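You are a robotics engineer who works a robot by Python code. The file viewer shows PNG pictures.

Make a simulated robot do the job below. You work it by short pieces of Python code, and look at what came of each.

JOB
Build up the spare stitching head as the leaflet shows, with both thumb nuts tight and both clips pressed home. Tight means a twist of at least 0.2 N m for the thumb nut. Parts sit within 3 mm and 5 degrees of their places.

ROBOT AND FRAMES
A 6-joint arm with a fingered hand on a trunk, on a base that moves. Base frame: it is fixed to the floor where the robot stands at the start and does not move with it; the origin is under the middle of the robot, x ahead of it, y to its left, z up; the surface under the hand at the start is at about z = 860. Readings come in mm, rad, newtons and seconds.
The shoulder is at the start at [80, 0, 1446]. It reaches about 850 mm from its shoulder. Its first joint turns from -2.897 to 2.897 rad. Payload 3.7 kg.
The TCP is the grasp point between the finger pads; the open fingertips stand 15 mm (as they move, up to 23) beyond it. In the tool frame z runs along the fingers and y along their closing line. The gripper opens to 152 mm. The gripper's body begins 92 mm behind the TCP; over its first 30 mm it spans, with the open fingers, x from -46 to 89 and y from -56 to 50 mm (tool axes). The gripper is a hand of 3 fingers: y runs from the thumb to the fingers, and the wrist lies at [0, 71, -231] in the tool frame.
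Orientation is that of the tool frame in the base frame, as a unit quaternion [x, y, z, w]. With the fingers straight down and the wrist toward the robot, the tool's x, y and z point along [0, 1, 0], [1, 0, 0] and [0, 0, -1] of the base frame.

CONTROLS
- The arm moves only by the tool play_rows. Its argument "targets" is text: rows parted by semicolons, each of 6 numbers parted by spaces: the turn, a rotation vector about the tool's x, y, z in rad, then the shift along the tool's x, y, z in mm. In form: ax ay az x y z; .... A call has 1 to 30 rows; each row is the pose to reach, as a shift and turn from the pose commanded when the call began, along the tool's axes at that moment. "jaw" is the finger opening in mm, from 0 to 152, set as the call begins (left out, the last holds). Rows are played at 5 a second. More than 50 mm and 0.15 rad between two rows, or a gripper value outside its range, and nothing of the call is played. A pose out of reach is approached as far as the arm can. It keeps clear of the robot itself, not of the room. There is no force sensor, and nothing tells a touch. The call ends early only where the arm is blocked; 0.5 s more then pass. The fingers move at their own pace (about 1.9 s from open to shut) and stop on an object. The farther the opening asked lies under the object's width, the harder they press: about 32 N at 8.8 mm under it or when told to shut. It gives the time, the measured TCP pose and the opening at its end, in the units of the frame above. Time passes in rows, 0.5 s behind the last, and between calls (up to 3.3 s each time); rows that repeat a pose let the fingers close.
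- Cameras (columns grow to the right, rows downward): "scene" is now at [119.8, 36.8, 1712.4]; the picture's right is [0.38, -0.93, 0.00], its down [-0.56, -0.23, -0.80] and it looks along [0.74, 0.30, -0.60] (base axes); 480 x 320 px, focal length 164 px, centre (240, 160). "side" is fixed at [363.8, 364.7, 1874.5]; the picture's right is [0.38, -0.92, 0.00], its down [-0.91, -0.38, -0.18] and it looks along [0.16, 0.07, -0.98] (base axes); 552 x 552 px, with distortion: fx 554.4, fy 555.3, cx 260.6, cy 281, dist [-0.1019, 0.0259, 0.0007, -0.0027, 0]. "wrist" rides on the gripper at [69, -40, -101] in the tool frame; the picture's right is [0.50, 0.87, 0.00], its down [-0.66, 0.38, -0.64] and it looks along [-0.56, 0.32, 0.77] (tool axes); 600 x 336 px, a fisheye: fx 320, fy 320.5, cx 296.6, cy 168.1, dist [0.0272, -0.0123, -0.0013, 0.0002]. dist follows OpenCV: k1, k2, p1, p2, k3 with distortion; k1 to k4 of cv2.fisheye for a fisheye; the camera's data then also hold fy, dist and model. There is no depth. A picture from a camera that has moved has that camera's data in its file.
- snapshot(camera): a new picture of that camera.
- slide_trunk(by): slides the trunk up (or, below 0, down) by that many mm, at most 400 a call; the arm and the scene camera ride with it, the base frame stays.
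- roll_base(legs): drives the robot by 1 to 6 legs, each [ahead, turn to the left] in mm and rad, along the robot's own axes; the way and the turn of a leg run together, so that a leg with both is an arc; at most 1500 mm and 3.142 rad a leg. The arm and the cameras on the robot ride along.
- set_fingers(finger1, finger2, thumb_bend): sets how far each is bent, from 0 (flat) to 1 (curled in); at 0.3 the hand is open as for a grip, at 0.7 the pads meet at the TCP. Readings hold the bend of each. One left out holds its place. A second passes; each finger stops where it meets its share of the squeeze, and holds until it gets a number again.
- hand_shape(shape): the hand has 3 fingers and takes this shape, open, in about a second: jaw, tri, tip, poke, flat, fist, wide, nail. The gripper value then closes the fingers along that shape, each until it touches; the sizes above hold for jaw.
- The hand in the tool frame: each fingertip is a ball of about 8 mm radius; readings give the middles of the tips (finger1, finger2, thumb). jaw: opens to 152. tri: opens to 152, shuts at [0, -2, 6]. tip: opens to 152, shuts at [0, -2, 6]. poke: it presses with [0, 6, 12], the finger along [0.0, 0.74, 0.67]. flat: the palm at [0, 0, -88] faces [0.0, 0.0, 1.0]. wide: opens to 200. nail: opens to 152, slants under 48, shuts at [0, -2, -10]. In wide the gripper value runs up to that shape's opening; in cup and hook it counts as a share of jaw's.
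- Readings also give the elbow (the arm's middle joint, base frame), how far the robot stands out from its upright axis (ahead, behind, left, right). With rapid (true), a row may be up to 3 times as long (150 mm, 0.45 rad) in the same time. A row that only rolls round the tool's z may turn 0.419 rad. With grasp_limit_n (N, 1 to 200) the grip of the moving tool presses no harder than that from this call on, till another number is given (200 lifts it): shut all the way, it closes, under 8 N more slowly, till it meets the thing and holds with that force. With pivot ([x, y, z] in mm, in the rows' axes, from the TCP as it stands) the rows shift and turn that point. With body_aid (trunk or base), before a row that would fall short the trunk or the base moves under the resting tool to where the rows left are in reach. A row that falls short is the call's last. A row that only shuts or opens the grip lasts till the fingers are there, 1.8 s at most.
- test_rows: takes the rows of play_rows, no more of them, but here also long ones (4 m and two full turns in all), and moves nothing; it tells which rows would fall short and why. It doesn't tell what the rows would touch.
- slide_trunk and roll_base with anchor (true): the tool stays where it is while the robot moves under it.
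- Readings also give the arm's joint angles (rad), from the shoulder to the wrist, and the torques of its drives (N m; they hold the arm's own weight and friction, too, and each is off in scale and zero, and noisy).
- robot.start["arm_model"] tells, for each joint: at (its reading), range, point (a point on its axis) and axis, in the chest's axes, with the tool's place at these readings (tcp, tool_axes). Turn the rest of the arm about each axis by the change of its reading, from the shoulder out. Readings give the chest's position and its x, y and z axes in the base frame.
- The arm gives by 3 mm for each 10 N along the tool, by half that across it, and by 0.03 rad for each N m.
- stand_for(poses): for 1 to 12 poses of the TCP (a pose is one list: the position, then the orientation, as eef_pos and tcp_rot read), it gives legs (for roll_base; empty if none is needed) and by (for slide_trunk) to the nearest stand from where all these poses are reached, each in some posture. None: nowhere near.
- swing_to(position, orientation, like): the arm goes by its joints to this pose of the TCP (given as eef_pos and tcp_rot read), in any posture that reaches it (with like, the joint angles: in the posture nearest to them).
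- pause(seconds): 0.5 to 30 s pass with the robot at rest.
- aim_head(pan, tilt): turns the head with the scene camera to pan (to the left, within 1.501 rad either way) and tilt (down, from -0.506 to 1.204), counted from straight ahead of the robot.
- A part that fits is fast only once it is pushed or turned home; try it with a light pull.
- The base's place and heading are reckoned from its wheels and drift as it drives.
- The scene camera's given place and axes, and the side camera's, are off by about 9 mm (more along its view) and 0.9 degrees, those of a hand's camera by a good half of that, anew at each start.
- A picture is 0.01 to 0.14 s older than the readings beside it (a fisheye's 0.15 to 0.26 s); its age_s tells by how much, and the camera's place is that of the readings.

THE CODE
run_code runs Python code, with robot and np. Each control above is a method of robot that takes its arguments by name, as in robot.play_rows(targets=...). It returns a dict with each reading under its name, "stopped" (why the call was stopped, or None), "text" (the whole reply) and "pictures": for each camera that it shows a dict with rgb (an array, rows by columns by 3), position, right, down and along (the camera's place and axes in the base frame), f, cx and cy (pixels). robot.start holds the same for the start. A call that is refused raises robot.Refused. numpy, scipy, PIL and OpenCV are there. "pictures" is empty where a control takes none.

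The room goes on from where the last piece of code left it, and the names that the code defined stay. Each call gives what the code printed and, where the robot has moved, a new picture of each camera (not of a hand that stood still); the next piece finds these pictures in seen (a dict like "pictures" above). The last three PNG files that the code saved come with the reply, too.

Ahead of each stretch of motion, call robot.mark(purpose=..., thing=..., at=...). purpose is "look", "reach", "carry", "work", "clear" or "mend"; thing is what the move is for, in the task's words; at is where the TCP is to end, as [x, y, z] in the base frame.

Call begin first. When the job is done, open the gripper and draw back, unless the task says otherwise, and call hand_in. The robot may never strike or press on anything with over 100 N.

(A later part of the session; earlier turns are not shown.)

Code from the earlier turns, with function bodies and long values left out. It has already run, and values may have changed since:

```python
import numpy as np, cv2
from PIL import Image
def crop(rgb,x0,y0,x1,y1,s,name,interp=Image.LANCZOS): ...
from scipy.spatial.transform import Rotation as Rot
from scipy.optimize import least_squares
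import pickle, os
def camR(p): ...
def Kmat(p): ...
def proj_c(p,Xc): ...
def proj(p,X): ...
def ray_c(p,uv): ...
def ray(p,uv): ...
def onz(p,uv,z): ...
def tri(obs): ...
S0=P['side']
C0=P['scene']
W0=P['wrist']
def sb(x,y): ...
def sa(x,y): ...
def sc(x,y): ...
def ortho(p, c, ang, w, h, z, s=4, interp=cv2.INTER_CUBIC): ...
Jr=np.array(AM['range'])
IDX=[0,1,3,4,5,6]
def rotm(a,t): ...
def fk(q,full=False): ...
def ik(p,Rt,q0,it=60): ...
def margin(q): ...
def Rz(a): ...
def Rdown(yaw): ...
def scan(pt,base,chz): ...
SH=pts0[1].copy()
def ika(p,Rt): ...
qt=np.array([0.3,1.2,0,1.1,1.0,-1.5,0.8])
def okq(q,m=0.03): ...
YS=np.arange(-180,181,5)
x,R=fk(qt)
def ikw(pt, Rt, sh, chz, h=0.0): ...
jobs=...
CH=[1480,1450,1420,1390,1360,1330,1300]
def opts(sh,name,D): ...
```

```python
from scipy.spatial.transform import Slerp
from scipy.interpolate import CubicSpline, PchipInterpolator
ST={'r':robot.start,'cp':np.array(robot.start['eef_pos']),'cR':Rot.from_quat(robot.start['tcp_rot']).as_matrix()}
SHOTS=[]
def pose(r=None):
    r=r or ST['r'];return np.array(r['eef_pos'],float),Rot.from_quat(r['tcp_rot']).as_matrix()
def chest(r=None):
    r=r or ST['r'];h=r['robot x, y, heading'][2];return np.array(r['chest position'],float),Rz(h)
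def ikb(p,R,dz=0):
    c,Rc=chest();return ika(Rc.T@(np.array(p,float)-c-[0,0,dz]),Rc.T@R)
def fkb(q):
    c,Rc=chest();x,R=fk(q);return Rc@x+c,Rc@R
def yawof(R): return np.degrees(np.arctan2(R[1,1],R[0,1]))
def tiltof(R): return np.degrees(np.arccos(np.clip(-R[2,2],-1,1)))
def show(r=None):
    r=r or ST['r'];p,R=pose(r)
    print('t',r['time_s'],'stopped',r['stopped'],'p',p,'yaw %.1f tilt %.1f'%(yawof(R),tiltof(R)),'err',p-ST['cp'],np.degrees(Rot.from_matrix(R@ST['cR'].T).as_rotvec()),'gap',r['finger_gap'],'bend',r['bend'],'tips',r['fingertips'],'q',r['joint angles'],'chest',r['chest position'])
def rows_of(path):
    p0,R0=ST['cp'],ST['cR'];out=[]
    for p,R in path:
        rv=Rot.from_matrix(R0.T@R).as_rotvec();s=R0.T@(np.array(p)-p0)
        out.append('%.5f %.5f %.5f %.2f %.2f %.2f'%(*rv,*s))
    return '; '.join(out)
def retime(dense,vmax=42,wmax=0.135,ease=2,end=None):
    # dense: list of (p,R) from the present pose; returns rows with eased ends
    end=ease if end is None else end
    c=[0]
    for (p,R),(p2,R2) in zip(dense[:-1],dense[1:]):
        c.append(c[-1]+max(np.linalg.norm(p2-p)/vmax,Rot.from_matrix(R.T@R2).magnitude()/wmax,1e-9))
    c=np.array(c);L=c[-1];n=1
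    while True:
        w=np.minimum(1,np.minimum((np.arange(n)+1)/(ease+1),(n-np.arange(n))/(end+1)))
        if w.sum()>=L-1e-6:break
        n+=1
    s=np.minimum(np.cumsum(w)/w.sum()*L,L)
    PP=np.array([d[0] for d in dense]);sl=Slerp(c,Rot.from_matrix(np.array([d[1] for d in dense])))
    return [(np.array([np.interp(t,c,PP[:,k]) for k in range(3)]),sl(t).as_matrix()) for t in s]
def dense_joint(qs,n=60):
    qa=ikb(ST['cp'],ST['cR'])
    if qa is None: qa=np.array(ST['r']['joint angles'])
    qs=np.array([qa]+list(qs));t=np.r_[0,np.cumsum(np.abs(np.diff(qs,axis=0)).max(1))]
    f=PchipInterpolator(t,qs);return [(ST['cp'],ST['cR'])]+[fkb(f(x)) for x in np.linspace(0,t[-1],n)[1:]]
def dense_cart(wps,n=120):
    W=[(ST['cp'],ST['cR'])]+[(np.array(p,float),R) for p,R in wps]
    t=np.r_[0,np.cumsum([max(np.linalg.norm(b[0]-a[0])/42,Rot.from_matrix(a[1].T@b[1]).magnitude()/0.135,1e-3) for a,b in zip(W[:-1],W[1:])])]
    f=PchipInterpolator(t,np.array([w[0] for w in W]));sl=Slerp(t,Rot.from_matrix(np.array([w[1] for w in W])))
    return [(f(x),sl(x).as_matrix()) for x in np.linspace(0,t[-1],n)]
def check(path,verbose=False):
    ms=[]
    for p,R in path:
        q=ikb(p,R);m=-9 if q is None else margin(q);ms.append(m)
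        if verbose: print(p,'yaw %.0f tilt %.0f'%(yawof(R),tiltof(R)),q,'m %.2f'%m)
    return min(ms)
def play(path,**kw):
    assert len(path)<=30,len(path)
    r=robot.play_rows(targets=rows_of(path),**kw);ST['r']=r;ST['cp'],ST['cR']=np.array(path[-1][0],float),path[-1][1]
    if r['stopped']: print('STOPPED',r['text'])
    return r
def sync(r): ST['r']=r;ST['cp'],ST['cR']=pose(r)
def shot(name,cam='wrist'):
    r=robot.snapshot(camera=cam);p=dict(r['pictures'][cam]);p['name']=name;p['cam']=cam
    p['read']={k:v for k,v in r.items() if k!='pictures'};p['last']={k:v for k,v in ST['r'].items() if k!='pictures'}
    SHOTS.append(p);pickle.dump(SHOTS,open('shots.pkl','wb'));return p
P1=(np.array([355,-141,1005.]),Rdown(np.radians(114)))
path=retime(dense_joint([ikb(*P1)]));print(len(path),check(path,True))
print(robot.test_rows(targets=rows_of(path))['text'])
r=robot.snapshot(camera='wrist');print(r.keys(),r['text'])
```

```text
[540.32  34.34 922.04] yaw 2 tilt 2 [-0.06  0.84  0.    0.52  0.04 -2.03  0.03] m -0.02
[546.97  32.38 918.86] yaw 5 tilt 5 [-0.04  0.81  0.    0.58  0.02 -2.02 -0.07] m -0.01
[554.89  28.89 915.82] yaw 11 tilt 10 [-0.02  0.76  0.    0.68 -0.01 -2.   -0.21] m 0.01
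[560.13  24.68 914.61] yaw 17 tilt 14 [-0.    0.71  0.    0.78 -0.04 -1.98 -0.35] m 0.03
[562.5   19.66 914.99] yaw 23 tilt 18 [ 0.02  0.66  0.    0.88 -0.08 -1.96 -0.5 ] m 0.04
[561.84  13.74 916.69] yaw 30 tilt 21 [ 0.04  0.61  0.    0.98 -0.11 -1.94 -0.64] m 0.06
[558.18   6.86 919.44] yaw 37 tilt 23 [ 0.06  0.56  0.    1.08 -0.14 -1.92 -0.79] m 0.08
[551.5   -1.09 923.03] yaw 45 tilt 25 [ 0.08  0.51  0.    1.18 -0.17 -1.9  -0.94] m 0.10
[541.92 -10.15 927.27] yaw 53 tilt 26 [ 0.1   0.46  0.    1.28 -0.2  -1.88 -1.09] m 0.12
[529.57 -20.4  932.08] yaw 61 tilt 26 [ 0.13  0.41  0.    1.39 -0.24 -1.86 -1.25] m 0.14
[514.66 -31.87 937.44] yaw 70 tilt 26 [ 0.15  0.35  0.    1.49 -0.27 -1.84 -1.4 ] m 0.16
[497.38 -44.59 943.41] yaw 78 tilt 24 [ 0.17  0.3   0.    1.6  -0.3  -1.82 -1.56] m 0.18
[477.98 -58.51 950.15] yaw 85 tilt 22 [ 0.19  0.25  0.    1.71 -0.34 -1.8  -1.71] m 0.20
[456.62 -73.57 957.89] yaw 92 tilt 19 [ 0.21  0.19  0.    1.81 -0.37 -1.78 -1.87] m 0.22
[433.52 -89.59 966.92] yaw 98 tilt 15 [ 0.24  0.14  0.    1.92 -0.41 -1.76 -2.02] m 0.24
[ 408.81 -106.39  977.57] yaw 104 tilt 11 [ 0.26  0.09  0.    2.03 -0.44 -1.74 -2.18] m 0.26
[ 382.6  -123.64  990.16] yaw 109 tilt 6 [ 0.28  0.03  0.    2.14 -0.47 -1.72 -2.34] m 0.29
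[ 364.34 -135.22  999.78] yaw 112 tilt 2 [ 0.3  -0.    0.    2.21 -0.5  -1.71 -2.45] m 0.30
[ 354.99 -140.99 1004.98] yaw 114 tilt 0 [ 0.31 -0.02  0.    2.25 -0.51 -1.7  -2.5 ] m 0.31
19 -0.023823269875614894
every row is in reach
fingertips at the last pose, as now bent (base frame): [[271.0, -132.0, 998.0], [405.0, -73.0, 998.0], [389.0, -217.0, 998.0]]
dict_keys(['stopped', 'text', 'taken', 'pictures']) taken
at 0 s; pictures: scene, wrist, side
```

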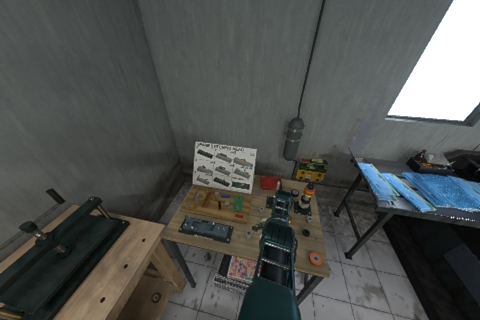

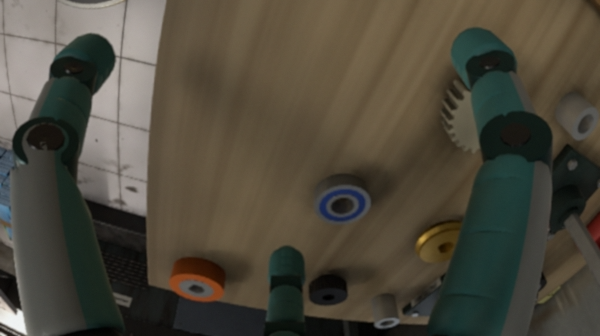

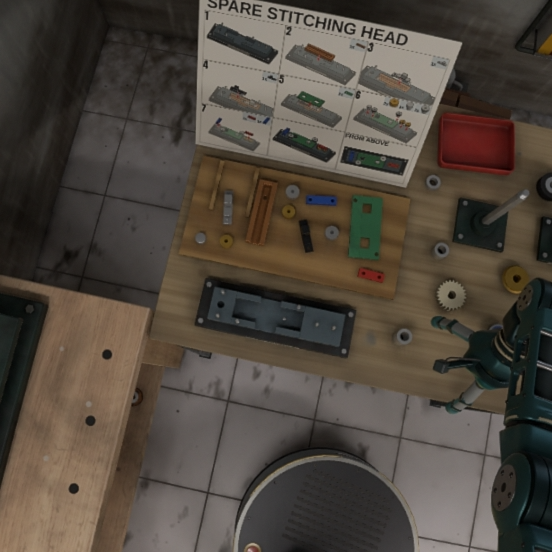

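```python
def tipsw(p,R,tips=None):
    tips=np.array(ST['r']['fingertips'] if tips is None else tips);return p+tips@R.T
qa=ikb(ST['cp'],ST['cR']);qb=ikb(*P1)
qm=qa+(qb-qa)*0.4;qm[1]+=0.13;qm[5]+=0.05
path=retime(dense_joint([qm,qb]));print(len(path),check(path,True))
print([round(tipsw(p,R)[:,2].min()-8) for p,R in path])
print(robot.test_rows(targets=rows_of(path))['text'])
```

```text
[544.67  34.78 925.87] yaw 1 tilt 2 [-0.06  0.85  0.    0.51  0.04 -2.03  0.03] m -0.02
[559.95  33.56 930.14] yaw 5 tilt 6 [-0.05  0.84  0.    0.57  0.02 -2.01 -0.05] m -0.01
[580.52  30.85 937.7 ] yaw 9 tilt 11 [-0.03  0.82  0.    0.65 -0.   -1.99 -0.17] m 0.02
[597.85  27.05 946.33] yaw 15 tilt 17 [-0.01  0.8   0.    0.74 -0.03 -1.96 -0.29] m 0.04
[611.54  22.13 955.61] yaw 21 tilt 21 [ 0.01  0.77  0.    0.82 -0.06 -1.94 -0.42] m 0.07
[621.26  16.05 965.14] yaw 27 tilt 25 [ 0.03  0.74  0.    0.91 -0.09 -1.91 -0.55] m 0.09
[626.79   8.79 974.53] yaw 35 tilt 28 [ 0.05  0.71  0.    1.01 -0.12 -1.89 -0.69] m 0.12
[628.01   0.32 983.44] yaw 43 tilt 30 [ 0.07  0.67  0.    1.1  -0.15 -1.87 -0.83] m 0.14
[624.88  -9.39 991.61] yaw 52 tilt 32 [ 0.09  0.63  0.    1.2  -0.18 -1.85 -0.97] m 0.16
[616.87 -20.34 998.02] yaw 60 tilt 32 [ 0.11  0.59  0.    1.3  -0.21 -1.83 -1.12] m 0.18
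[ 603.95  -32.4  1002.16] yaw 69 tilt 32 [ 0.13  0.54  0.    1.41 -0.24 -1.81 -1.27] m 0.19
[ 586.13  -45.48 1004.11] yaw 77 tilt 30 [ 0.15  0.48  0.    1.51 -0.28 -1.79 -1.42] m 0.21
[ 563.71  -59.39 1004.28] yaw 84 tilt 28 [ 0.17  0.42  0.    1.62 -0.31 -1.78 -1.58] m 0.23
[ 536.82  -73.9  1003.2 ] yaw 90 tilt 25 [ 0.2   0.36  0.    1.72 -0.34 -1.76 -1.74] m 0.25
[ 505.88  -88.69 1001.6 ] yaw 95 tilt 21 [ 0.22  0.29  0.    1.83 -0.38 -1.75 -1.89] m 0.26
[ 471.15 -103.37 1000.28] yaw 101 tilt 16 [ 0.24  0.21  0.    1.94 -0.41 -1.73 -2.05] m 0.28
[ 433.28 -117.45 1000.03] yaw 105 tilt 11 [ 0.26  0.13  0.    2.05 -0.45 -1.72 -2.21] m 0.29
[ 394.32 -130.06 1001.48] yaw 110 tilt 5 [ 0.28  0.06  0.    2.15 -0.48 -1.71 -2.36] m 0.30
[ 368.13 -137.53 1003.57] yaw 113 tilt 2 [ 0.3   0.01  0.    2.21 -0.5  -1.7  -2.45] m 0.30
[ 354.99 -140.99 1004.98] yaw 114 tilt 0 [ 0.31 -0.02  0.    2.25 -0.51 -1.7  -2.5 ] m 0.31
20 -0.021781501143534054
[910, 909, 909, 910, 913, 917, 922, 928, 935, 942, 948, 954, 959, 963, 968, 973, 978, 983, 988, 990]
every row is in reach
fingertips at the last pose, as now bent (base frame): [[271.0, -132.0, 998.0], [405.0, -73.0, 998.0], [389.0, -217.0, 998.0]]
at 0 s; pictures: scene, wrist, side
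```

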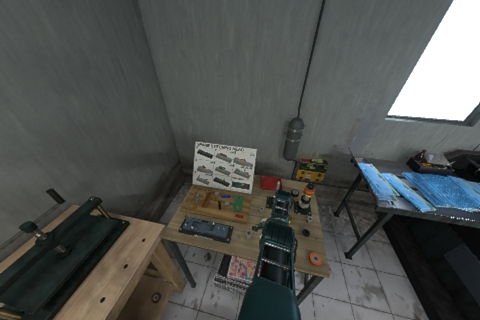

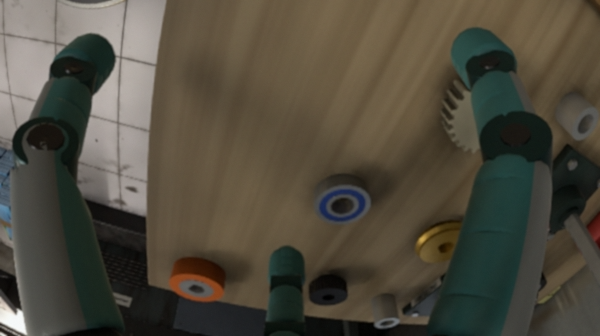

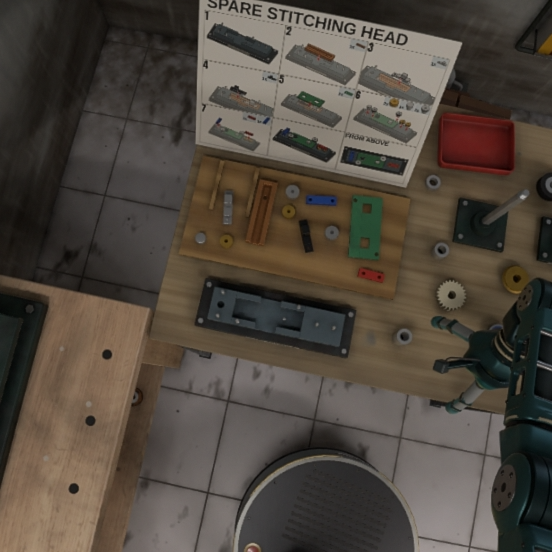

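```python
def lean(p,R,t):
    c,Rc=chest();d=(np.array(p)-c-Rc@SH)[:2];az=np.arctan2(d[1],d[0])
    return rotm(np.array([np.sin(az),-np.cos(az),0]),t)@R   # tool z leans away from the shoulder
def relax(dense,m=0.04,wd=18):
    need=[]
    for p,R in dense:
        for t in np.radians(np.arange(0,50,1.0)):
            q=ikb(p,lean(p,R,t))
            if q is not None and margin(q)>m:break
        need.append(t)
    need=np.array(need);n=len(need)
    from scipy.ndimage import maximum_filter1d,uniform_filter1d
    s=uniform_filter1d(maximum_filter1d(need,wd),wd);i=np.arange(n)
    s*=np.minimum(1,np.minimum(i,n-1-i)/(wd*0.6))
    return [(p,lean(p,R,t)) for (p,R),t in zip(dense,s)]
d=relax(dense_cart([((500,-15,965),Rdown(np.radians(45))),P1]))
path=retime(d);print(len(path),check(path,True))
print([round(tipsw(p,R)[:,2].min()-8) for p,R in path])
print(robot.test_rows(targets=rows_of(path))['text'])
```

```text
[536.36  34.58 924.77] yaw 1 tilt 2 [-0.06  0.76  0.    0.69  0.04 -2.11  0.06] m -0.10
[535.85  33.32 926.3 ] yaw 2 tilt 7 [-0.07  0.65  0.    0.93  0.02 -2.15  0.03] m -0.15
[534.96  31.38 928.56] yaw 4 tilt 15 [-0.07  0.52  0.    1.19 -0.01 -2.15 -0.01] m -0.15
[533.94  29.39 930.8 ] yaw 7 tilt 22 [-0.07  0.42  0.    1.38 -0.04 -2.11 -0.05] m -0.10
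[532.83  27.39 932.95] yaw 9 tilt 29 [-0.07  0.32  0.    1.52 -0.06 -2.03 -0.08] m -0.02
[530.8   24.08 936.35] yaw 14 tilt 35 [-0.08  0.24  0.    1.63 -0.11 -1.95 -0.13] m 0.06
[525.44  16.33 943.55] yaw 23 tilt 36 [-0.09  0.21  0.    1.68 -0.21 -1.95 -0.25] m 0.06
[518.98   7.94 950.36] yaw 32 tilt 36 [-0.1   0.19  0.    1.74 -0.3  -1.95 -0.38] m 0.06
[511.67  -1.03 956.72] yaw 40 tilt 36 [-0.11  0.16  0.    1.78 -0.4  -1.95 -0.51] m 0.06
[503.75 -10.52 962.54] yaw 47 tilt 35 [-0.12  0.14  0.    1.83 -0.49 -1.93 -0.65] m 0.07
[495.29 -20.44 967.8 ] yaw 54 tilt 34 [-0.12  0.12  0.    1.87 -0.58 -1.92 -0.79] m 0.09
[485.58 -30.79 972.73] yaw 60 tilt 32 [-0.11  0.1   0.    1.9  -0.65 -1.9  -0.94] m 0.11
[474.78 -41.41 977.34] yaw 65 tilt 29 [-0.1   0.09  0.    1.94 -0.71 -1.89 -1.1 ] m 0.12
[463.2  -52.16 981.59] yaw 70 tilt 25 [-0.09  0.08  0.    1.97 -0.76 -1.88 -1.27] m 0.13
[451.11 -62.89 985.46] yaw 76 tilt 21 [-0.06  0.08  0.    2.   -0.78 -1.87 -1.44] m 0.14
[438.8  -73.46 988.95] yaw 81 tilt 16 [-0.03  0.08  0.    2.02 -0.79 -1.86 -1.62] m 0.14
[426.1  -84.1  992.17] yaw 87 tilt 11 [ 0.01  0.09  0.    2.03 -0.78 -1.86 -1.8 ] m 0.14
[412.61 -95.18 995.22] yaw 92 tilt 6 [ 0.06  0.1   0.    2.05 -0.75 -1.86 -1.97] m 0.15
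[ 396.23 -108.41  998.49] yaw 99 tilt 2 [ 0.12  0.09  0.    2.09 -0.7  -1.84 -2.15] m 0.17
[ 376.5  -124.09 1001.89] yaw 106 tilt 0 [ 0.2   0.04  0.    2.16 -0.62 -1.78 -2.32] m 0.23
[ 362.28 -135.29 1004.01] yaw 111 tilt 0 [ 0.27 -0.    0.    2.22 -0.55 -1.73 -2.44] m 0.28
[ 355. -141. 1005.] yaw 114 tilt 0 [ 0.31 -0.02  0.    2.25 -0.51 -1.7  -2.5 ] m 0.31
22 -0.14744867826775554
[907, 902, 894, 886, 879, 876, 884, 893, 904, 914, 926, 937, 939, 942, 947, 954, 963, 972, 981, 987, 990, 990]
would fall short: row 2, 3, 4, 5, 6, 7, 8, 9, 10, 11, 12, 13, 14, 15, 16, 17, 18, 19, 20, 21, 22 (row 2: joint 5 at its end (1 is at the shoulder); short by 5.0 mm and 0.122 rad; another posture of the arm reaches the last pose; with body_aid the robot looks for a place from which the rows are in reach)
fingertips at the last pose, as now bent (base frame): [[271.0, -132.0, 998.0], [405.0, -73.0, 998.0], [389.0, -217.0, 998.0]]
at 0 s; pictures: scene, wrist, side
```

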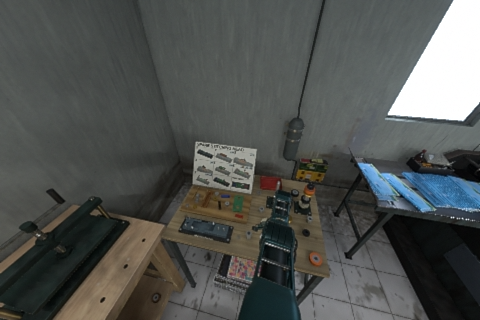

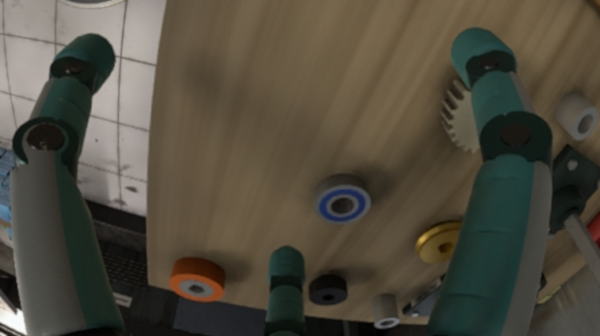

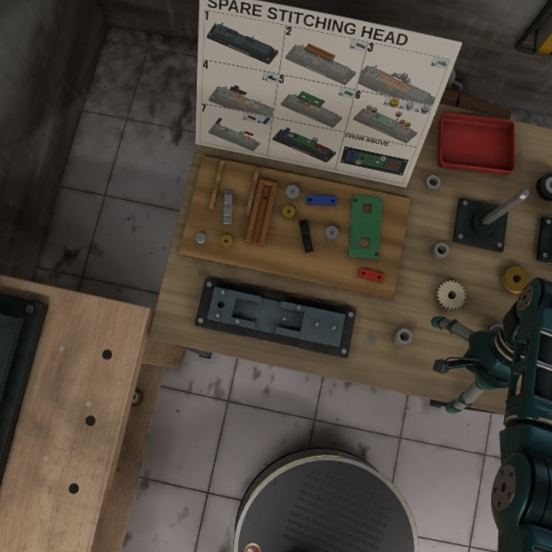

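```python
def plan(goal,zmin=900,N=12,wt=2.0,tips=None,via=None,m=0.03,extra=None):
    qa=ikb(ST['cp'],ST['cR']);qb=ikb(*goal);assert qb is not None and margin(qb)>0,(qb,)
    Q=qa+(qb-qa)*np.linspace(0,1,N+1)[:,None]
    tips=np.array(ST['r']['fingertips'] if tips is None else tips)
    def full(x):
        Q2=Q.copy();Q2[1:-1][:,IDX]=x.reshape(N-1,6);return Q2
    def res(x):
        Q2=full(x);F=[fkb(q) for q in Q2];X=np.array([f[0] for f in F]);Z=np.array([f[1][:,2] for f in F])
        low=np.array([(f[0]+tips@f[1].T)[:,2].min()-8 for f in F])
        zz=np.interp(np.arange(N+1),np.linspace(0,N,np.size(zmin)),np.atleast_1d(zmin)) if np.size(zmin)>1 else zmin
        r=[np.diff(Q2[:,IDX],2,axis=0).ravel()*8,np.diff(Q2[:,IDX],1,axis=0).ravel()*1.5,np.diff(X,2,axis=0).ravel()/15,np.diff(X,1,axis=0).ravel()/40,Z[1:-1,:2].ravel()*wt,np.maximum(zz-low,0)[1:-1]/3]
        if extra: r.append(extra(F))
        return np.concatenate(r)
    lo=np.tile(Jr[IDX,0]+m,N-1);hi=np.tile(Jr[IDX,1]-m,N-1)
    s=least_squares(res,np.clip(Q[1:-1][:,IDX].ravel(),lo+1e-4,hi-1e-4),bounds=(lo,hi),max_nfev=25)
    Q2=full(s.x);f=CubicSpline(np.arange(N+1),Q2)
    return [(ST['cp'],ST['cR'])]+[fkb(f(t)) for t in np.linspace(0,N,100)[1:-1]]+[(np.array(goal[0],float),goal[1])]
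d=plan(P1,zmin=[910,930,950,970])
path=retime(d);print(len(path),check(path,True))
print([round(tipsw(p,R)[:,2].min()-8) for p,R in path])
print(robot.test_rows(targets=rows_of(path))['text'])
```

```text
[539.61  33.16 924.84] yaw 2 tilt 0 [-0.07  0.86  0.    0.47  0.02 -2.03  0.03] m -0.02
[544.92  29.04 926.61] yaw 7 tilt 1 [-0.07  0.88  0.    0.45 -0.04 -2.01 -0.06] m -0.00
[551.47  22.73 929.29] yaw 15 tilt 2 [-0.07  0.89  0.    0.44 -0.13 -1.99 -0.19] m 0.02
[556.53  16.11 931.93] yaw 22 tilt 2 [-0.07  0.89  0.    0.45 -0.21 -1.97 -0.33] m 0.04
[560.15   8.99 934.46] yaw 30 tilt 2 [-0.07  0.88  0.    0.48 -0.29 -1.96 -0.47] m 0.05
[562.25   1.23 936.92] yaw 37 tilt 2 [-0.07  0.86  0.    0.53 -0.37 -1.95 -0.61] m 0.05
[562.53  -7.3  939.39] yaw 45 tilt 1 [-0.07  0.83  0.    0.61 -0.45 -1.95 -0.76] m 0.06
[560.55 -16.8  942.02] yaw 52 tilt 1 [-0.06  0.78  0.    0.71 -0.52 -1.95 -0.92] m 0.06
[555.68 -27.42 945.02] yaw 59 tilt 1 [-0.06  0.72  0.    0.84 -0.59 -1.94 -1.1 ] m 0.07
[547.15 -39.2  948.58] yaw 67 tilt 1 [-0.04  0.65  0.    0.99 -0.65 -1.92 -1.27] m 0.08
[534.21 -51.96 952.62] yaw 74 tilt 1 [-0.02  0.57  0.    1.16 -0.69 -1.9  -1.45] m 0.11
[516.37 -65.6  957.38] yaw 82 tilt 1 [ 0.    0.48  0.    1.34 -0.71 -1.87 -1.63] m 0.14
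[492.93 -80.26 963.56] yaw 89 tilt 1 [ 0.04  0.38  0.    1.53 -0.71 -1.83 -1.81] m 0.17
[462.6  -96.25 971.89] yaw 97 tilt 1 [ 0.08  0.27  0.    1.73 -0.68 -1.79 -2.  ] m 0.21
[ 427.12 -112.5   982.18] yaw 103 tilt 1 [ 0.15  0.16  0.    1.93 -0.63 -1.76 -2.18] m 0.25
[ 391.16 -127.27  993.24] yaw 109 tilt 1 [ 0.22  0.07  0.    2.09 -0.57 -1.73 -2.35] m 0.28
[ 367.05 -136.51 1000.98] yaw 112 tilt 0 [ 0.28  0.01  0.    2.2  -0.53 -1.71 -2.45] m 0.30
[ 355. -141. 1005.] yaw 114 tilt 0 [ 0.31 -0.02  0.    2.25 -0.51 -1.7  -2.5 ] m 0.31
18 -0.01921176837202543
[910, 911, 913, 915, 918, 921, 924, 927, 930, 933, 937, 942, 948, 956, 966, 978, 987, 990]
every row is in reach
fingertips at the last pose, as now bent (base frame): [[271.0, -132.0, 998.0], [405.0, -73.0, 998.0], [389.0, -217.0, 998.0]]
at 0 s; pictures: scene, wrist, side
```

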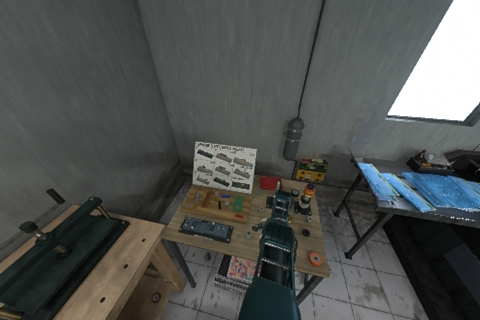

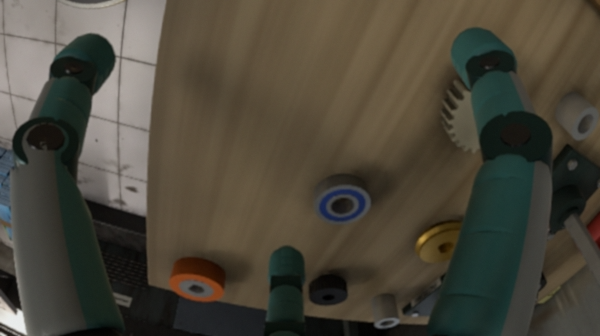

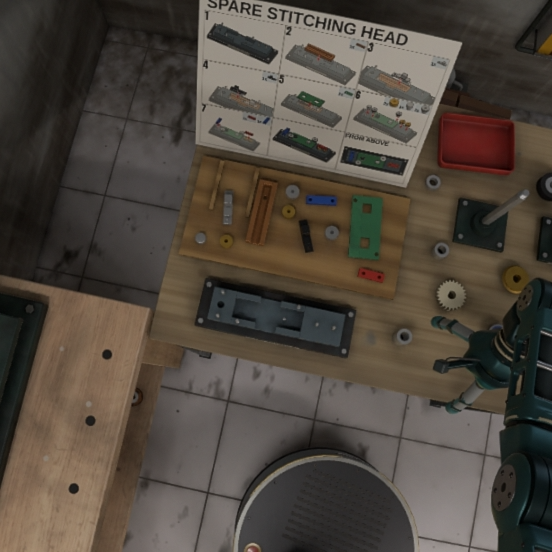

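```python
robot.mark(purpose='reach',thing='parts tray and stitching head body',at=[500,310,1005])
r=play(path);show();print(r['text'])
```

```text
t 4.1 stopped None p [ 355.3 -139.9 1002.1] yaw 114.1 tilt 0.0 err [ 0.3  1.1 -2.9] [0.   0.   0.13] gap 151.8 bend [0.3, 0.3, 0.3] tips [[72.7, 42.6, 6.5], [-73.2, 42.4, 6.0], [0.6, -83.9, 5.8]] q [0.298, -0.021, 0.0, 2.239, -0.508, -1.698, -2.489] chest [0.9, 0.2, 1445.8]
time_s: 4.1
eef_pos: [355.3, -139.9, 1002.1]
tcp_rot: [-0.209, 0.978, 0.0, 0.0]
finger_gap: 151.8
shape: jaw
bend: [0.3, 0.3, 0.3]
fingertips: [[72.7, 42.6, 6.5], [-73.2, 42.4, 6.0], [0.6, -83.9, 5.8]]
joint angles: [0.298, -0.021, 0.0, 2.239, -0.508, -1.698, -2.489]
joint torques: [-0.98, 6.19, -1.11, 4.03, -0.43, 0.31, -0.03]
elbow: [107.6, -5.8, 1105.1]
joints allow a turn about the tool's z of: [0.524, -0.524]
trunk travel left (down, up): [-806.0, 34.0]
robot x, y, heading: [0.9, -2.4, 0.002]
stands out: [417.0, 268.0, 304.0, 304.0]
chest position: [0.9, 0.2, 1445.8]
chest axes: [[1.0, 0.0, 0.0001], [0.0, 1.0, 0.0], [-0.0001, 0.0, 1.0]]
head pan, tilt: [0.389, 0.649]
at 4 s; pictures: scene, wrist, side
```

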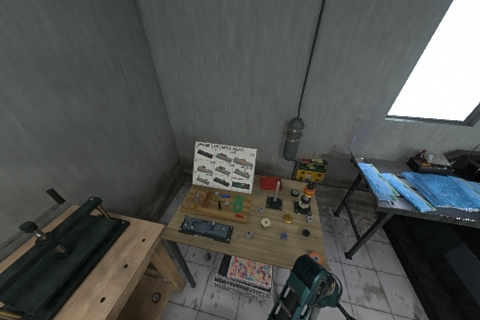

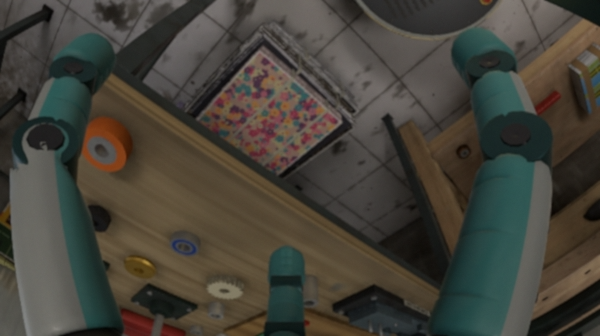

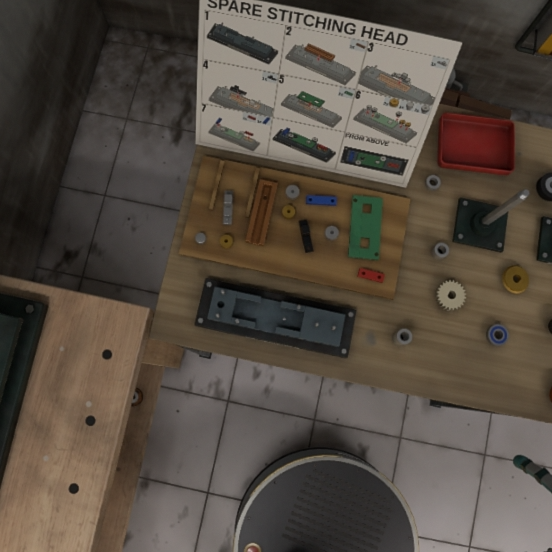

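```python
w=shot('travel');c=shot('travel_scene','scene')
crop(c['rgb'],150,130,350,320,5,'a.png');crop(w['rgb'],150,0,600,336,2.5,'b.png')
for z in (0,100,200,300): print(z,onz(w,[[270,24],[355,112],[285,178],[390,118]],z).round(0).tolist())
print(w['position'],w['right'],w['down'],w['along'],w['read'])
```

```text
0 [[548.0, -28.0, 0.0], [493.0, 449.0, 0.0], [932.0, 566.0, 0.0], [385.0, 557.0, 0.0]]
100 [[526.0, -44.0, 100.0], [476.0, 390.0, 100.0], [876.0, 496.0, 100.0], [378.0, 488.0, 100.0]]
200 [[505.0, -60.0, 200.0], [459.0, 330.0, 200.0], [819.0, 426.0, 200.0], [371.0, 419.0, 200.0]]
300 [[483.0, -76.0, 300.0], [442.0, 271.0, 300.0], [763.0, 356.0, 300.0], [364.0, 350.0, 300.0]]
[ 307.8 -205.1 1103.4] [-0.81  0.59  0.  ] [0.45 0.62 0.64] [ 0.38  0.52 -0.76] {'stopped': None, 'text': 'taken', 'taken': ''}
at 4 s; pictures: a.png, b.png
```

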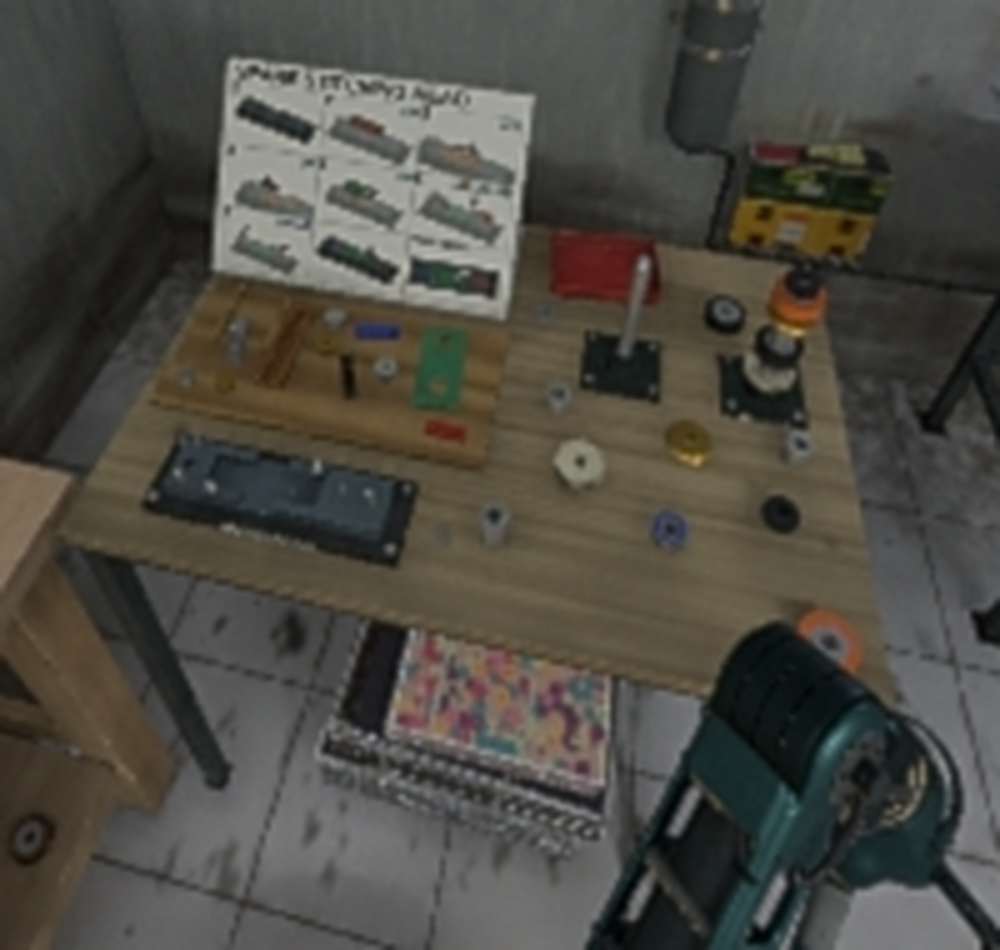

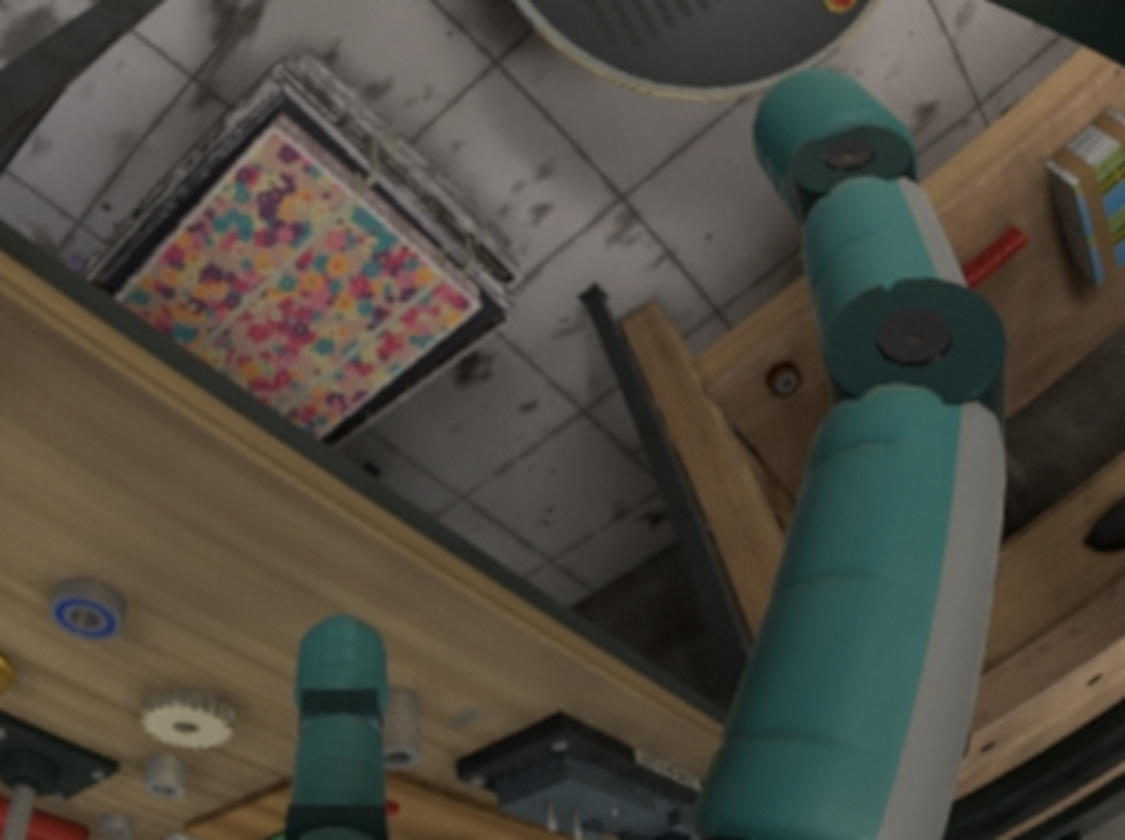

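```python
robot.mark(purpose='reach',thing='parts tray and stitching head body',at=[500,310,1003])
r=robot.roll_base(legs=[[0,np.radians(82)],[258,np.radians(-46)]]);sync(r);show();print(r['text'])
w=shot('over1');s=shot('over1_side','side')
crop(w['rgb'],0,0,600,336,2.4,'a.png')
```

```text
t 10.5 stopped None p [ 501.5  306.1 1002.8] yaw 149.7 tilt 0.2 err [0. 0. 0.] [0. 0. 0.] gap 151.8 bend [0.3, 0.3, 0.3] tips [[72.7, 42.6, 6.5], [-73.2, 42.4, 6.0], [0.6, -83.9, 5.8]] q [0.298, -0.021, 0.0, 2.238, -0.51, -1.698, -2.489] chest [132.3, 212.6, 1445.6]
time_s: 10.5
eef_pos: [501.5, 306.1, 1002.8]
tcp_rot: [-0.498, 0.867, 0.002, 0.0]
finger_gap: 151.8
shape: jaw
bend: [0.3, 0.3, 0.3]
fingertips: [[72.7, 42.6, 6.5], [-73.2, 42.4, 6.0], [0.6, -83.9, 5.8]]
joint angles: [0.298, -0.021, 0.0, 2.238, -0.51, -1.698, -2.489]
joint torques: [-0.69, 6.52, -1.16, 4.99, -0.2, 0.37, -0.02]
elbow: [221.8, 267.7, 1105.6]
trunk travel left (down, up): [-806.0, 34.0]
robot x, y, heading: [130.5, 211.7, 0.621]
stands out: [418.0, 268.0, 304.0, 304.0]
chest position: [132.3, 212.6, 1445.6]
chest axes: [[0.8122, 0.5834, -0.0008], [-0.5834, 0.8122, 0.0002], [0.0008, 0.0003, 1.0]]
head pan, tilt: [0.389, 0.649]
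at 11 s; pictures: scene, wrist, side, a.png
```

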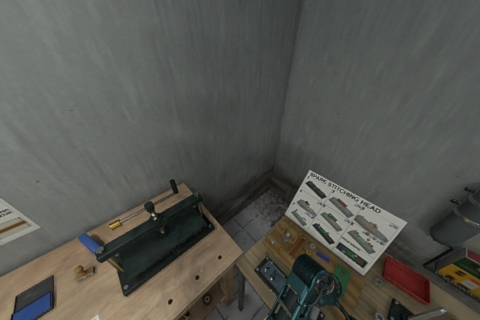

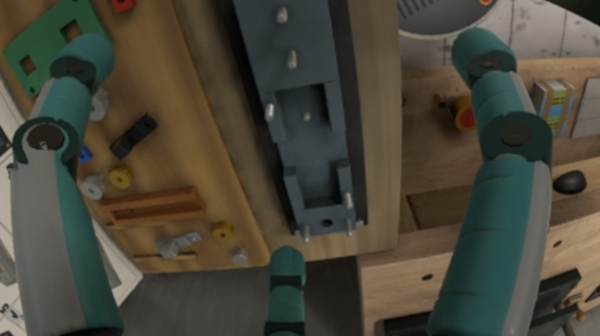

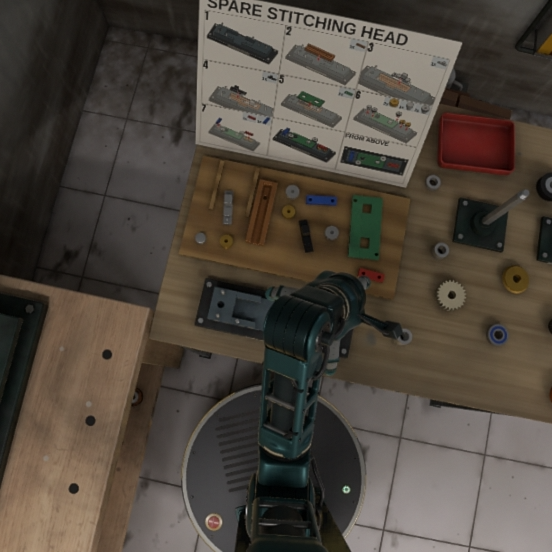

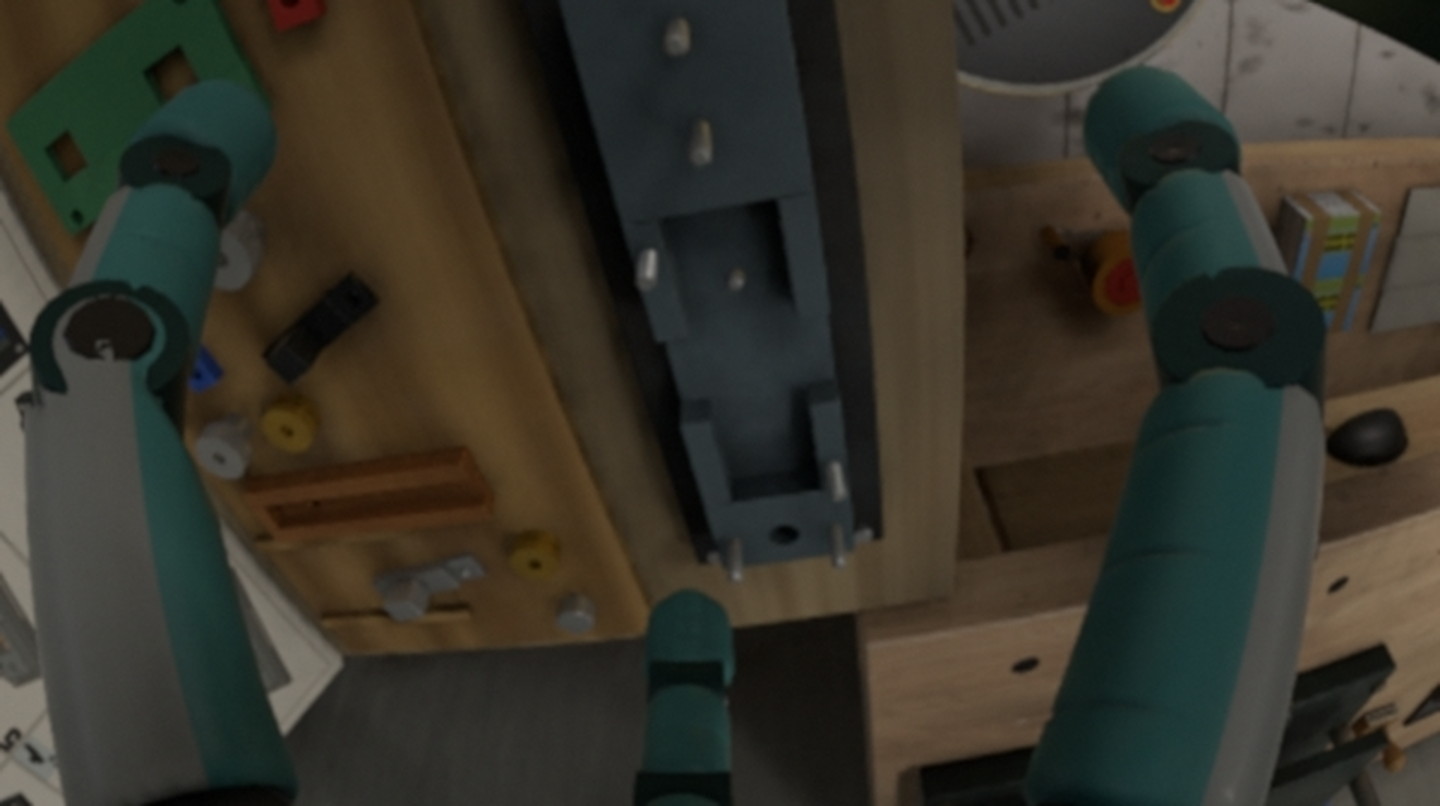

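```python
p_,R_=pose(robot.start);MT=R_.T@(W0['position']-p_);MR=R_.T@camR(W0);print(MT,MR)
p_,R_=pose();print(R_.T@(w['position']-p_),R_.T@camR(w))
def wa(x,y): return np.array([x/2.4-.5,y/2.4-.5])
for n,a,b in [('hole',wa(784,535),sb(253,822)),('y2',wa(537,565),sb(281,505)),('y1',wa(288,431),sb(593,357)),('nut1',wa(219,460),sb(613,258)),('pin',wa(575,614),sb(153,490)),('lfBL',wa(342,663),sa(52,720)),('tray',wa(648,638),sb(47,570)),('red',wa(291,3),sb(967,666)),('gh',wa(76,217),sb(926,300))]:
    X,e=tri([(w,a),(S0,b)]);print(n,X,e)
print(onz(w,wa(342,663),862),onz(S0,sa(52,720),862),onz(S0,sa(1108,938),862))
print(onz(w,wa(957,595),860),onz(w,wa(962,100),860),onz(S0,[150,340],860))
```

```text
[ 69.9 -39.9 -99.2] [[ 0.5  -0.66 -0.56]
 [ 0.87  0.38  0.32]
 [ 0.   -0.64  0.77]]
[  70.2   -39.33 -100.48] [[ 0.5  -0.67 -0.56]
 [ 0.87  0.38  0.32]
 [-0.   -0.64  0.77]]
hole [466.03 485.42 882.47] [array([ 4.15, -1.06]), array([ 0.45, -2.49])]
y2 [582.46 522.24 871.85] [array([ 5.49, -0.17]), array([ 1.78, -3.02])]
y1 [680.05 432.43 876.27] [array([7.67, 2.  ]), array([ 3.67, -2.78])]
nut1 [714.12 438.11 890.23] [array([7.54, 2.41]), array([ 4.04, -2.53])]
pin [570.45 569.84 867.88] [array([ 5.13, -0.33]), array([ 1.66, -3.16])]
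lfBL [743.66 654.46 861.46] [array([5.49, 0.67]), array([ 3.3 , -3.29])]
tray [530.16 595.29 865.63] [array([ 6.81, -0.8 ]), array([ 1.92, -4.58])]
red [618.87 259.16 885.15] [array([8.41, 7.05]), array([ 4.46, -1.16])]
gh [746.   321.14 879.34] [array([6.84, 5.44]), array([ 4.77, -0.89])]
[[753.19 653.13 862.  ]] [[734.66 657.49 862.  ]] [[810.23 244.49 862.  ]]
[[366.12 570.39 860.  ]] [[417.95 299.3  860.  ]] [[353.25 579.47 860.  ]]
at 11 s; pictures: none, as the robot has not moved
```

```python
MT=np.array([69.5,-40,-100.5])
LBL=np.array([750,652,862.]);LBR=np.array([826,238,862.]);lu=(LBR-LBL)/np.linalg.norm(LBR-LBL);lh=np.array([-lu[1],lu[0],0])
lt=np.radians(32);lv=lh*np.sin(lt)+np.array([0,0,np.cos(lt)]);ln=np.cross(lu,lv);LC=(LBL+LBR)/2+148*lv;print(lu,lv,ln,LC)
def campose(T,dist,az,pitch,roll=0):
    a=np.array([np.cos(az)*np.cos(pitch),np.sin(az)*np.cos(pitch),-np.sin(pitch)]);r=np.array([-np.sin(az),np.cos(az),0]);d=np.cross(a,r)
    Rc=np.array([r,d,a]).T@Rz(roll);R=Rc@MR.T;return np.array(T)-dist*a-R@MT,R
def fakecam(p,R):
    c=dict(W0);Rc=R@MR;c.update(position=p+R@MT,right=Rc[:,0],down=Rc[:,1],along=Rc[:,2]);return c
for az in (10,20,28):
  for pitch in (25,32,40):
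    for roll in (-12,0,12):
        p,R=campose(LC-20*lv,255,*np.radians([az,pitch,roll]));q=ikb(p,R)
        print(az,pitch,roll,p,None if q is None else round(margin(q),2),((tipsw(p,R)-LC)@ln).min().round()-8,round(yawof(R)),round(tiltof(R)))
```

```text
[ 0.18 -0.98  0.  ] [0.52 0.1  0.85] [-0.83 -0.15  0.53] [865.14 459.16 987.51]
10 25 -12 [ 740.66  436.25 1021.1 ] 0.17 66.0 78 27
10 25 0 [ 740.49  436.91 1021.  ] 0.12 66.0 72 25
10 25 12 [ 740.38  437.6  1021.03] 0.09 66.0 66 27
10 32 -12 [ 747.57  437.47 1034.86] 0.15 59.0 78 20
10 32 0 [ 747.4   438.13 1034.76] 0.1 59.0 71 18
10 32 12 [ 747.29  438.82 1034.79] 0.06 60.0 64 20
10 40 -12 [ 757.43  439.21 1049.4 ] None 51.0 78 13
10 40 0 [ 757.24  439.87 1049.31] None 51.0 70 10
10 40 12 [ 757.14  440.55 1049.34] None 51.0 62 13
20 25 -12 [ 746.03  416.76 1021.1 ] 0.27 67.0 88 27
20 25 0 [ 745.76  417.39 1021.  ] 0.2 65.0 82 25
20 25 12 [ 745.53  418.04 1021.03] 0.16 64.0 76 27
20 32 -12 [ 752.64  419.16 1034.86] 0.22 61.0 88 20
20 32 0 [ 752.35  419.79 1034.76] 0.16 59.0 81 18
20 32 12 [ 752.13  420.44 1034.79] 0.12 57.0 74 20
20 40 -12 [ 762.04  422.59 1049.4 ] 0.26 52.0 88 13
20 40 0 [ 761.74  423.21 1049.31] 0.26 51.0 80 10
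20 40 12 [ 761.52  423.86 1049.34] None 49.0 72 13
28 25 -12 [ 752.73  402.03 1021.1 ] 0.37 67.0 96 27
28 25 0 [ 752.36  402.61 1021.  ] 0.29 64.0 90 25
28 25 12 [ 752.05  403.23 1021.03] 0.23 61.0 84 27
28 32 -12 [ 758.93  405.33 1034.86] 0.3 61.0 96 20
28 32 0 [ 758.56  405.9  1034.76] 0.23 58.0 89 18
28 32 12 [ 758.25  406.52 1034.79] 0.19 55.0 82 20
28 40 -12 [ 767.77  410.03 1049.4 ] 0.3 53.0 96 13
28 40 0 [ 767.38  410.6  1049.31] 0.27 50.0 88 10
28 40 12 [ 767.08  411.22 1049.34] 0.32 47.0 80 13
at 11 s; pictures: none, as the robot has not moved
```

```python
PL=campose(LC-20*lv,240,*np.radians([20,32,0]))
PM=(np.array([615,385,972.]),Rdown(np.radians(108)));print(ikb(*PM))
robot.mark(purpose='look',thing='parts tray and leaflet',at=PL[0].round().tolist())
path=retime(plan(PM,zmin=950));print(len(path),check(path))
r=play(path);show()
w=shot('tray1');crop(w['rgb'],0,0,600,336,2.4,'a.png')
p_,R_=pose();print(R_.T@(w['position']-p_),Rot.from_matrix((R_.T@camR(w))@MR.T).as_rotvec()*57.3)
```

```text
[ 0.17  0.45  0.    1.44 -0.74 -1.9  -1.68]
8 0.10585501486450766
t 12.6 stopped None p [615.5 383.9 972.6] yaw 107.9 tilt 0.3 err [ 0.5 -1.1  0.6] [-0.21 -0.15 -0.05] gap 151.8 bend [0.3, 0.3, 0.3] tips [[72.7, 42.6, 6.5], [-73.2, 42.4, 6.0], [0.6, -83.9, 5.8]] q [0.171, 0.456, 0.0, 1.429, -0.744, -1.897, -1.676] chest [131.0, 213.1, 1445.1]
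[  69.5   -41.47 -100.52] [0.07 0.02 0.12]
at 13 s; pictures: scene, wrist, side, a.png
```

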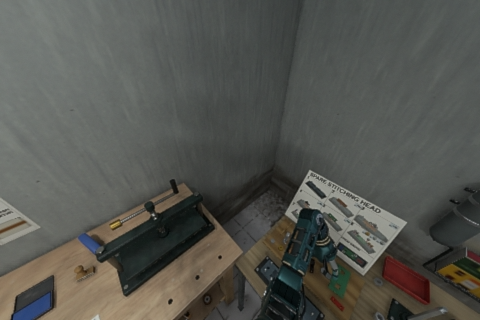

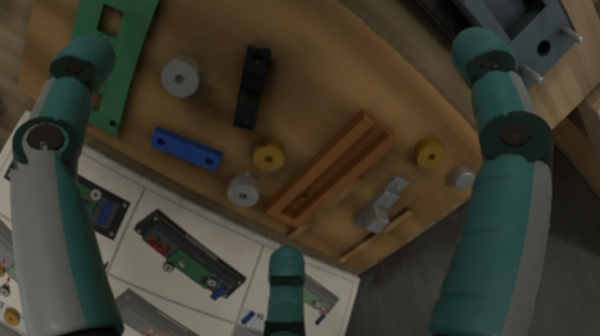

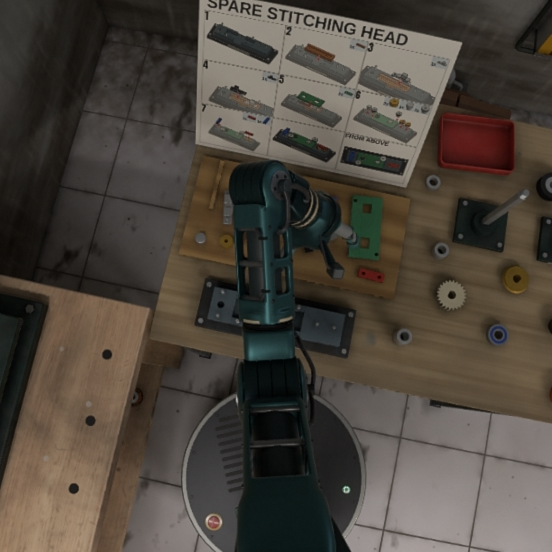

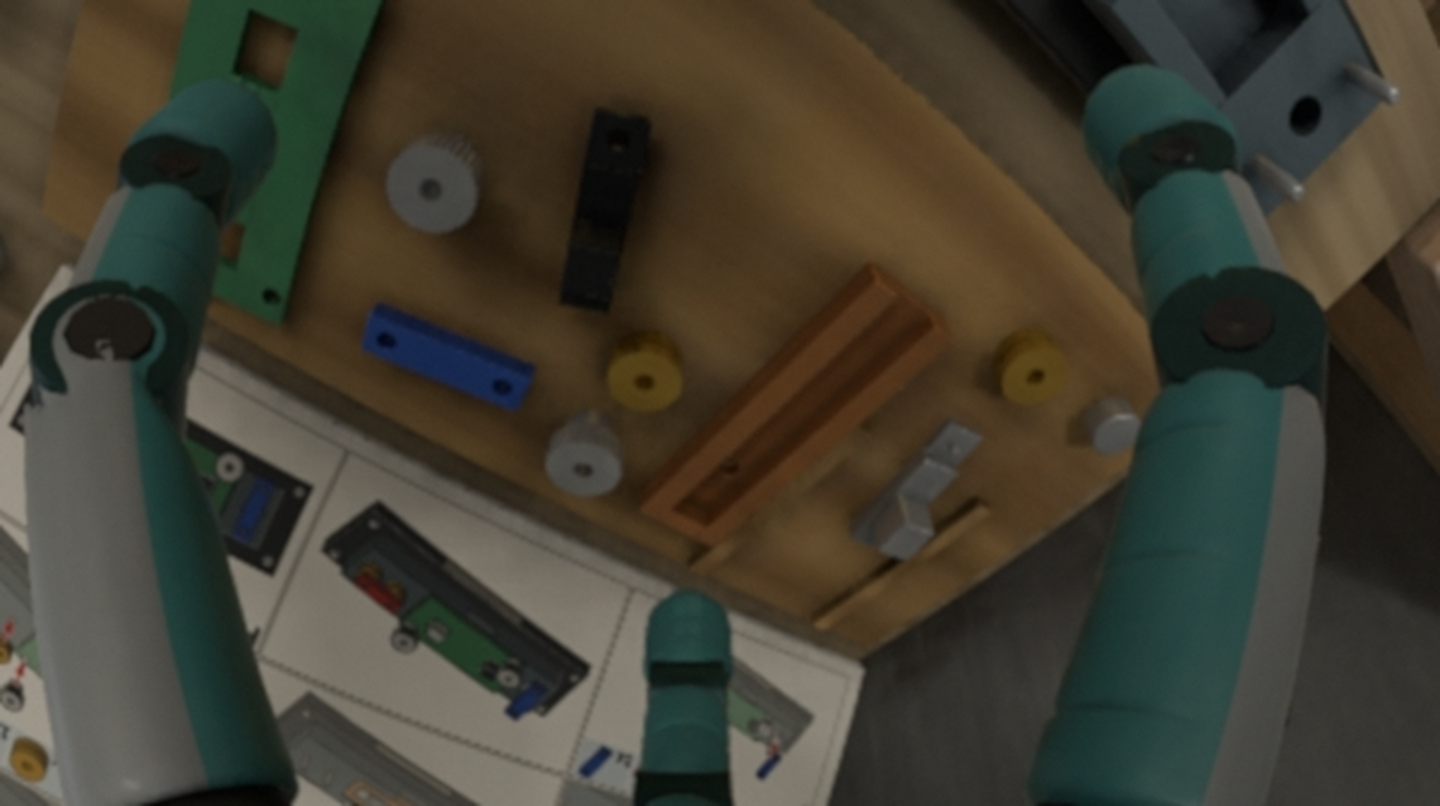

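```python
print(tri([(SHOTS[2],wa(342,663)),(w,wa(865,662))]))
path=retime(plan(PL,zmin=955));print(len(path),check(path),[round(((tipsw(p,R)-LC)@ln).min()-8) for p,R in path])
r=play(path);show()
w=shot('leaf1');Image.fromarray(np.asarray(w['rgb'])[::-1,::-1]).resize((1800,1008),Image.LANCZOS).save('a.png')
p_,R_=pose();print(R_.T@(w['position']-p_),Rot.from_matrix((R_.T@camR(w))@MR.T).as_rotvec()*57.3)
```

```text
(array([695.24, 557.31, 916.59]), [array([0.77, 0.5 ]), array([-1.21, -0.11])])
8 0.0987881968779376 [135, 118, 95, 76, 63, 53, 47, 44]
t 14.7 stopped None p [ 763.6  423.3 1026.2] yaw 81.1 tilt 17.7 err [-0.7  -0.84 -0.62] [-0.08  0.27 -0.04] gap 151.8 bend [0.3, 0.3, 0.3] tips [[72.7, 42.6, 6.5], [-73.2, 42.4, 6.0], [0.6, -83.9, 5.8]] q [0.237, 0.906, 0.0, 0.775, -0.599, -1.756, -1.004] chest [131.0, 213.1, 1445.1]
[  68.67  -40.39 -100.82] [0.   0.02 0.02]
at 15 s; pictures: scene, wrist, side, a.png
```

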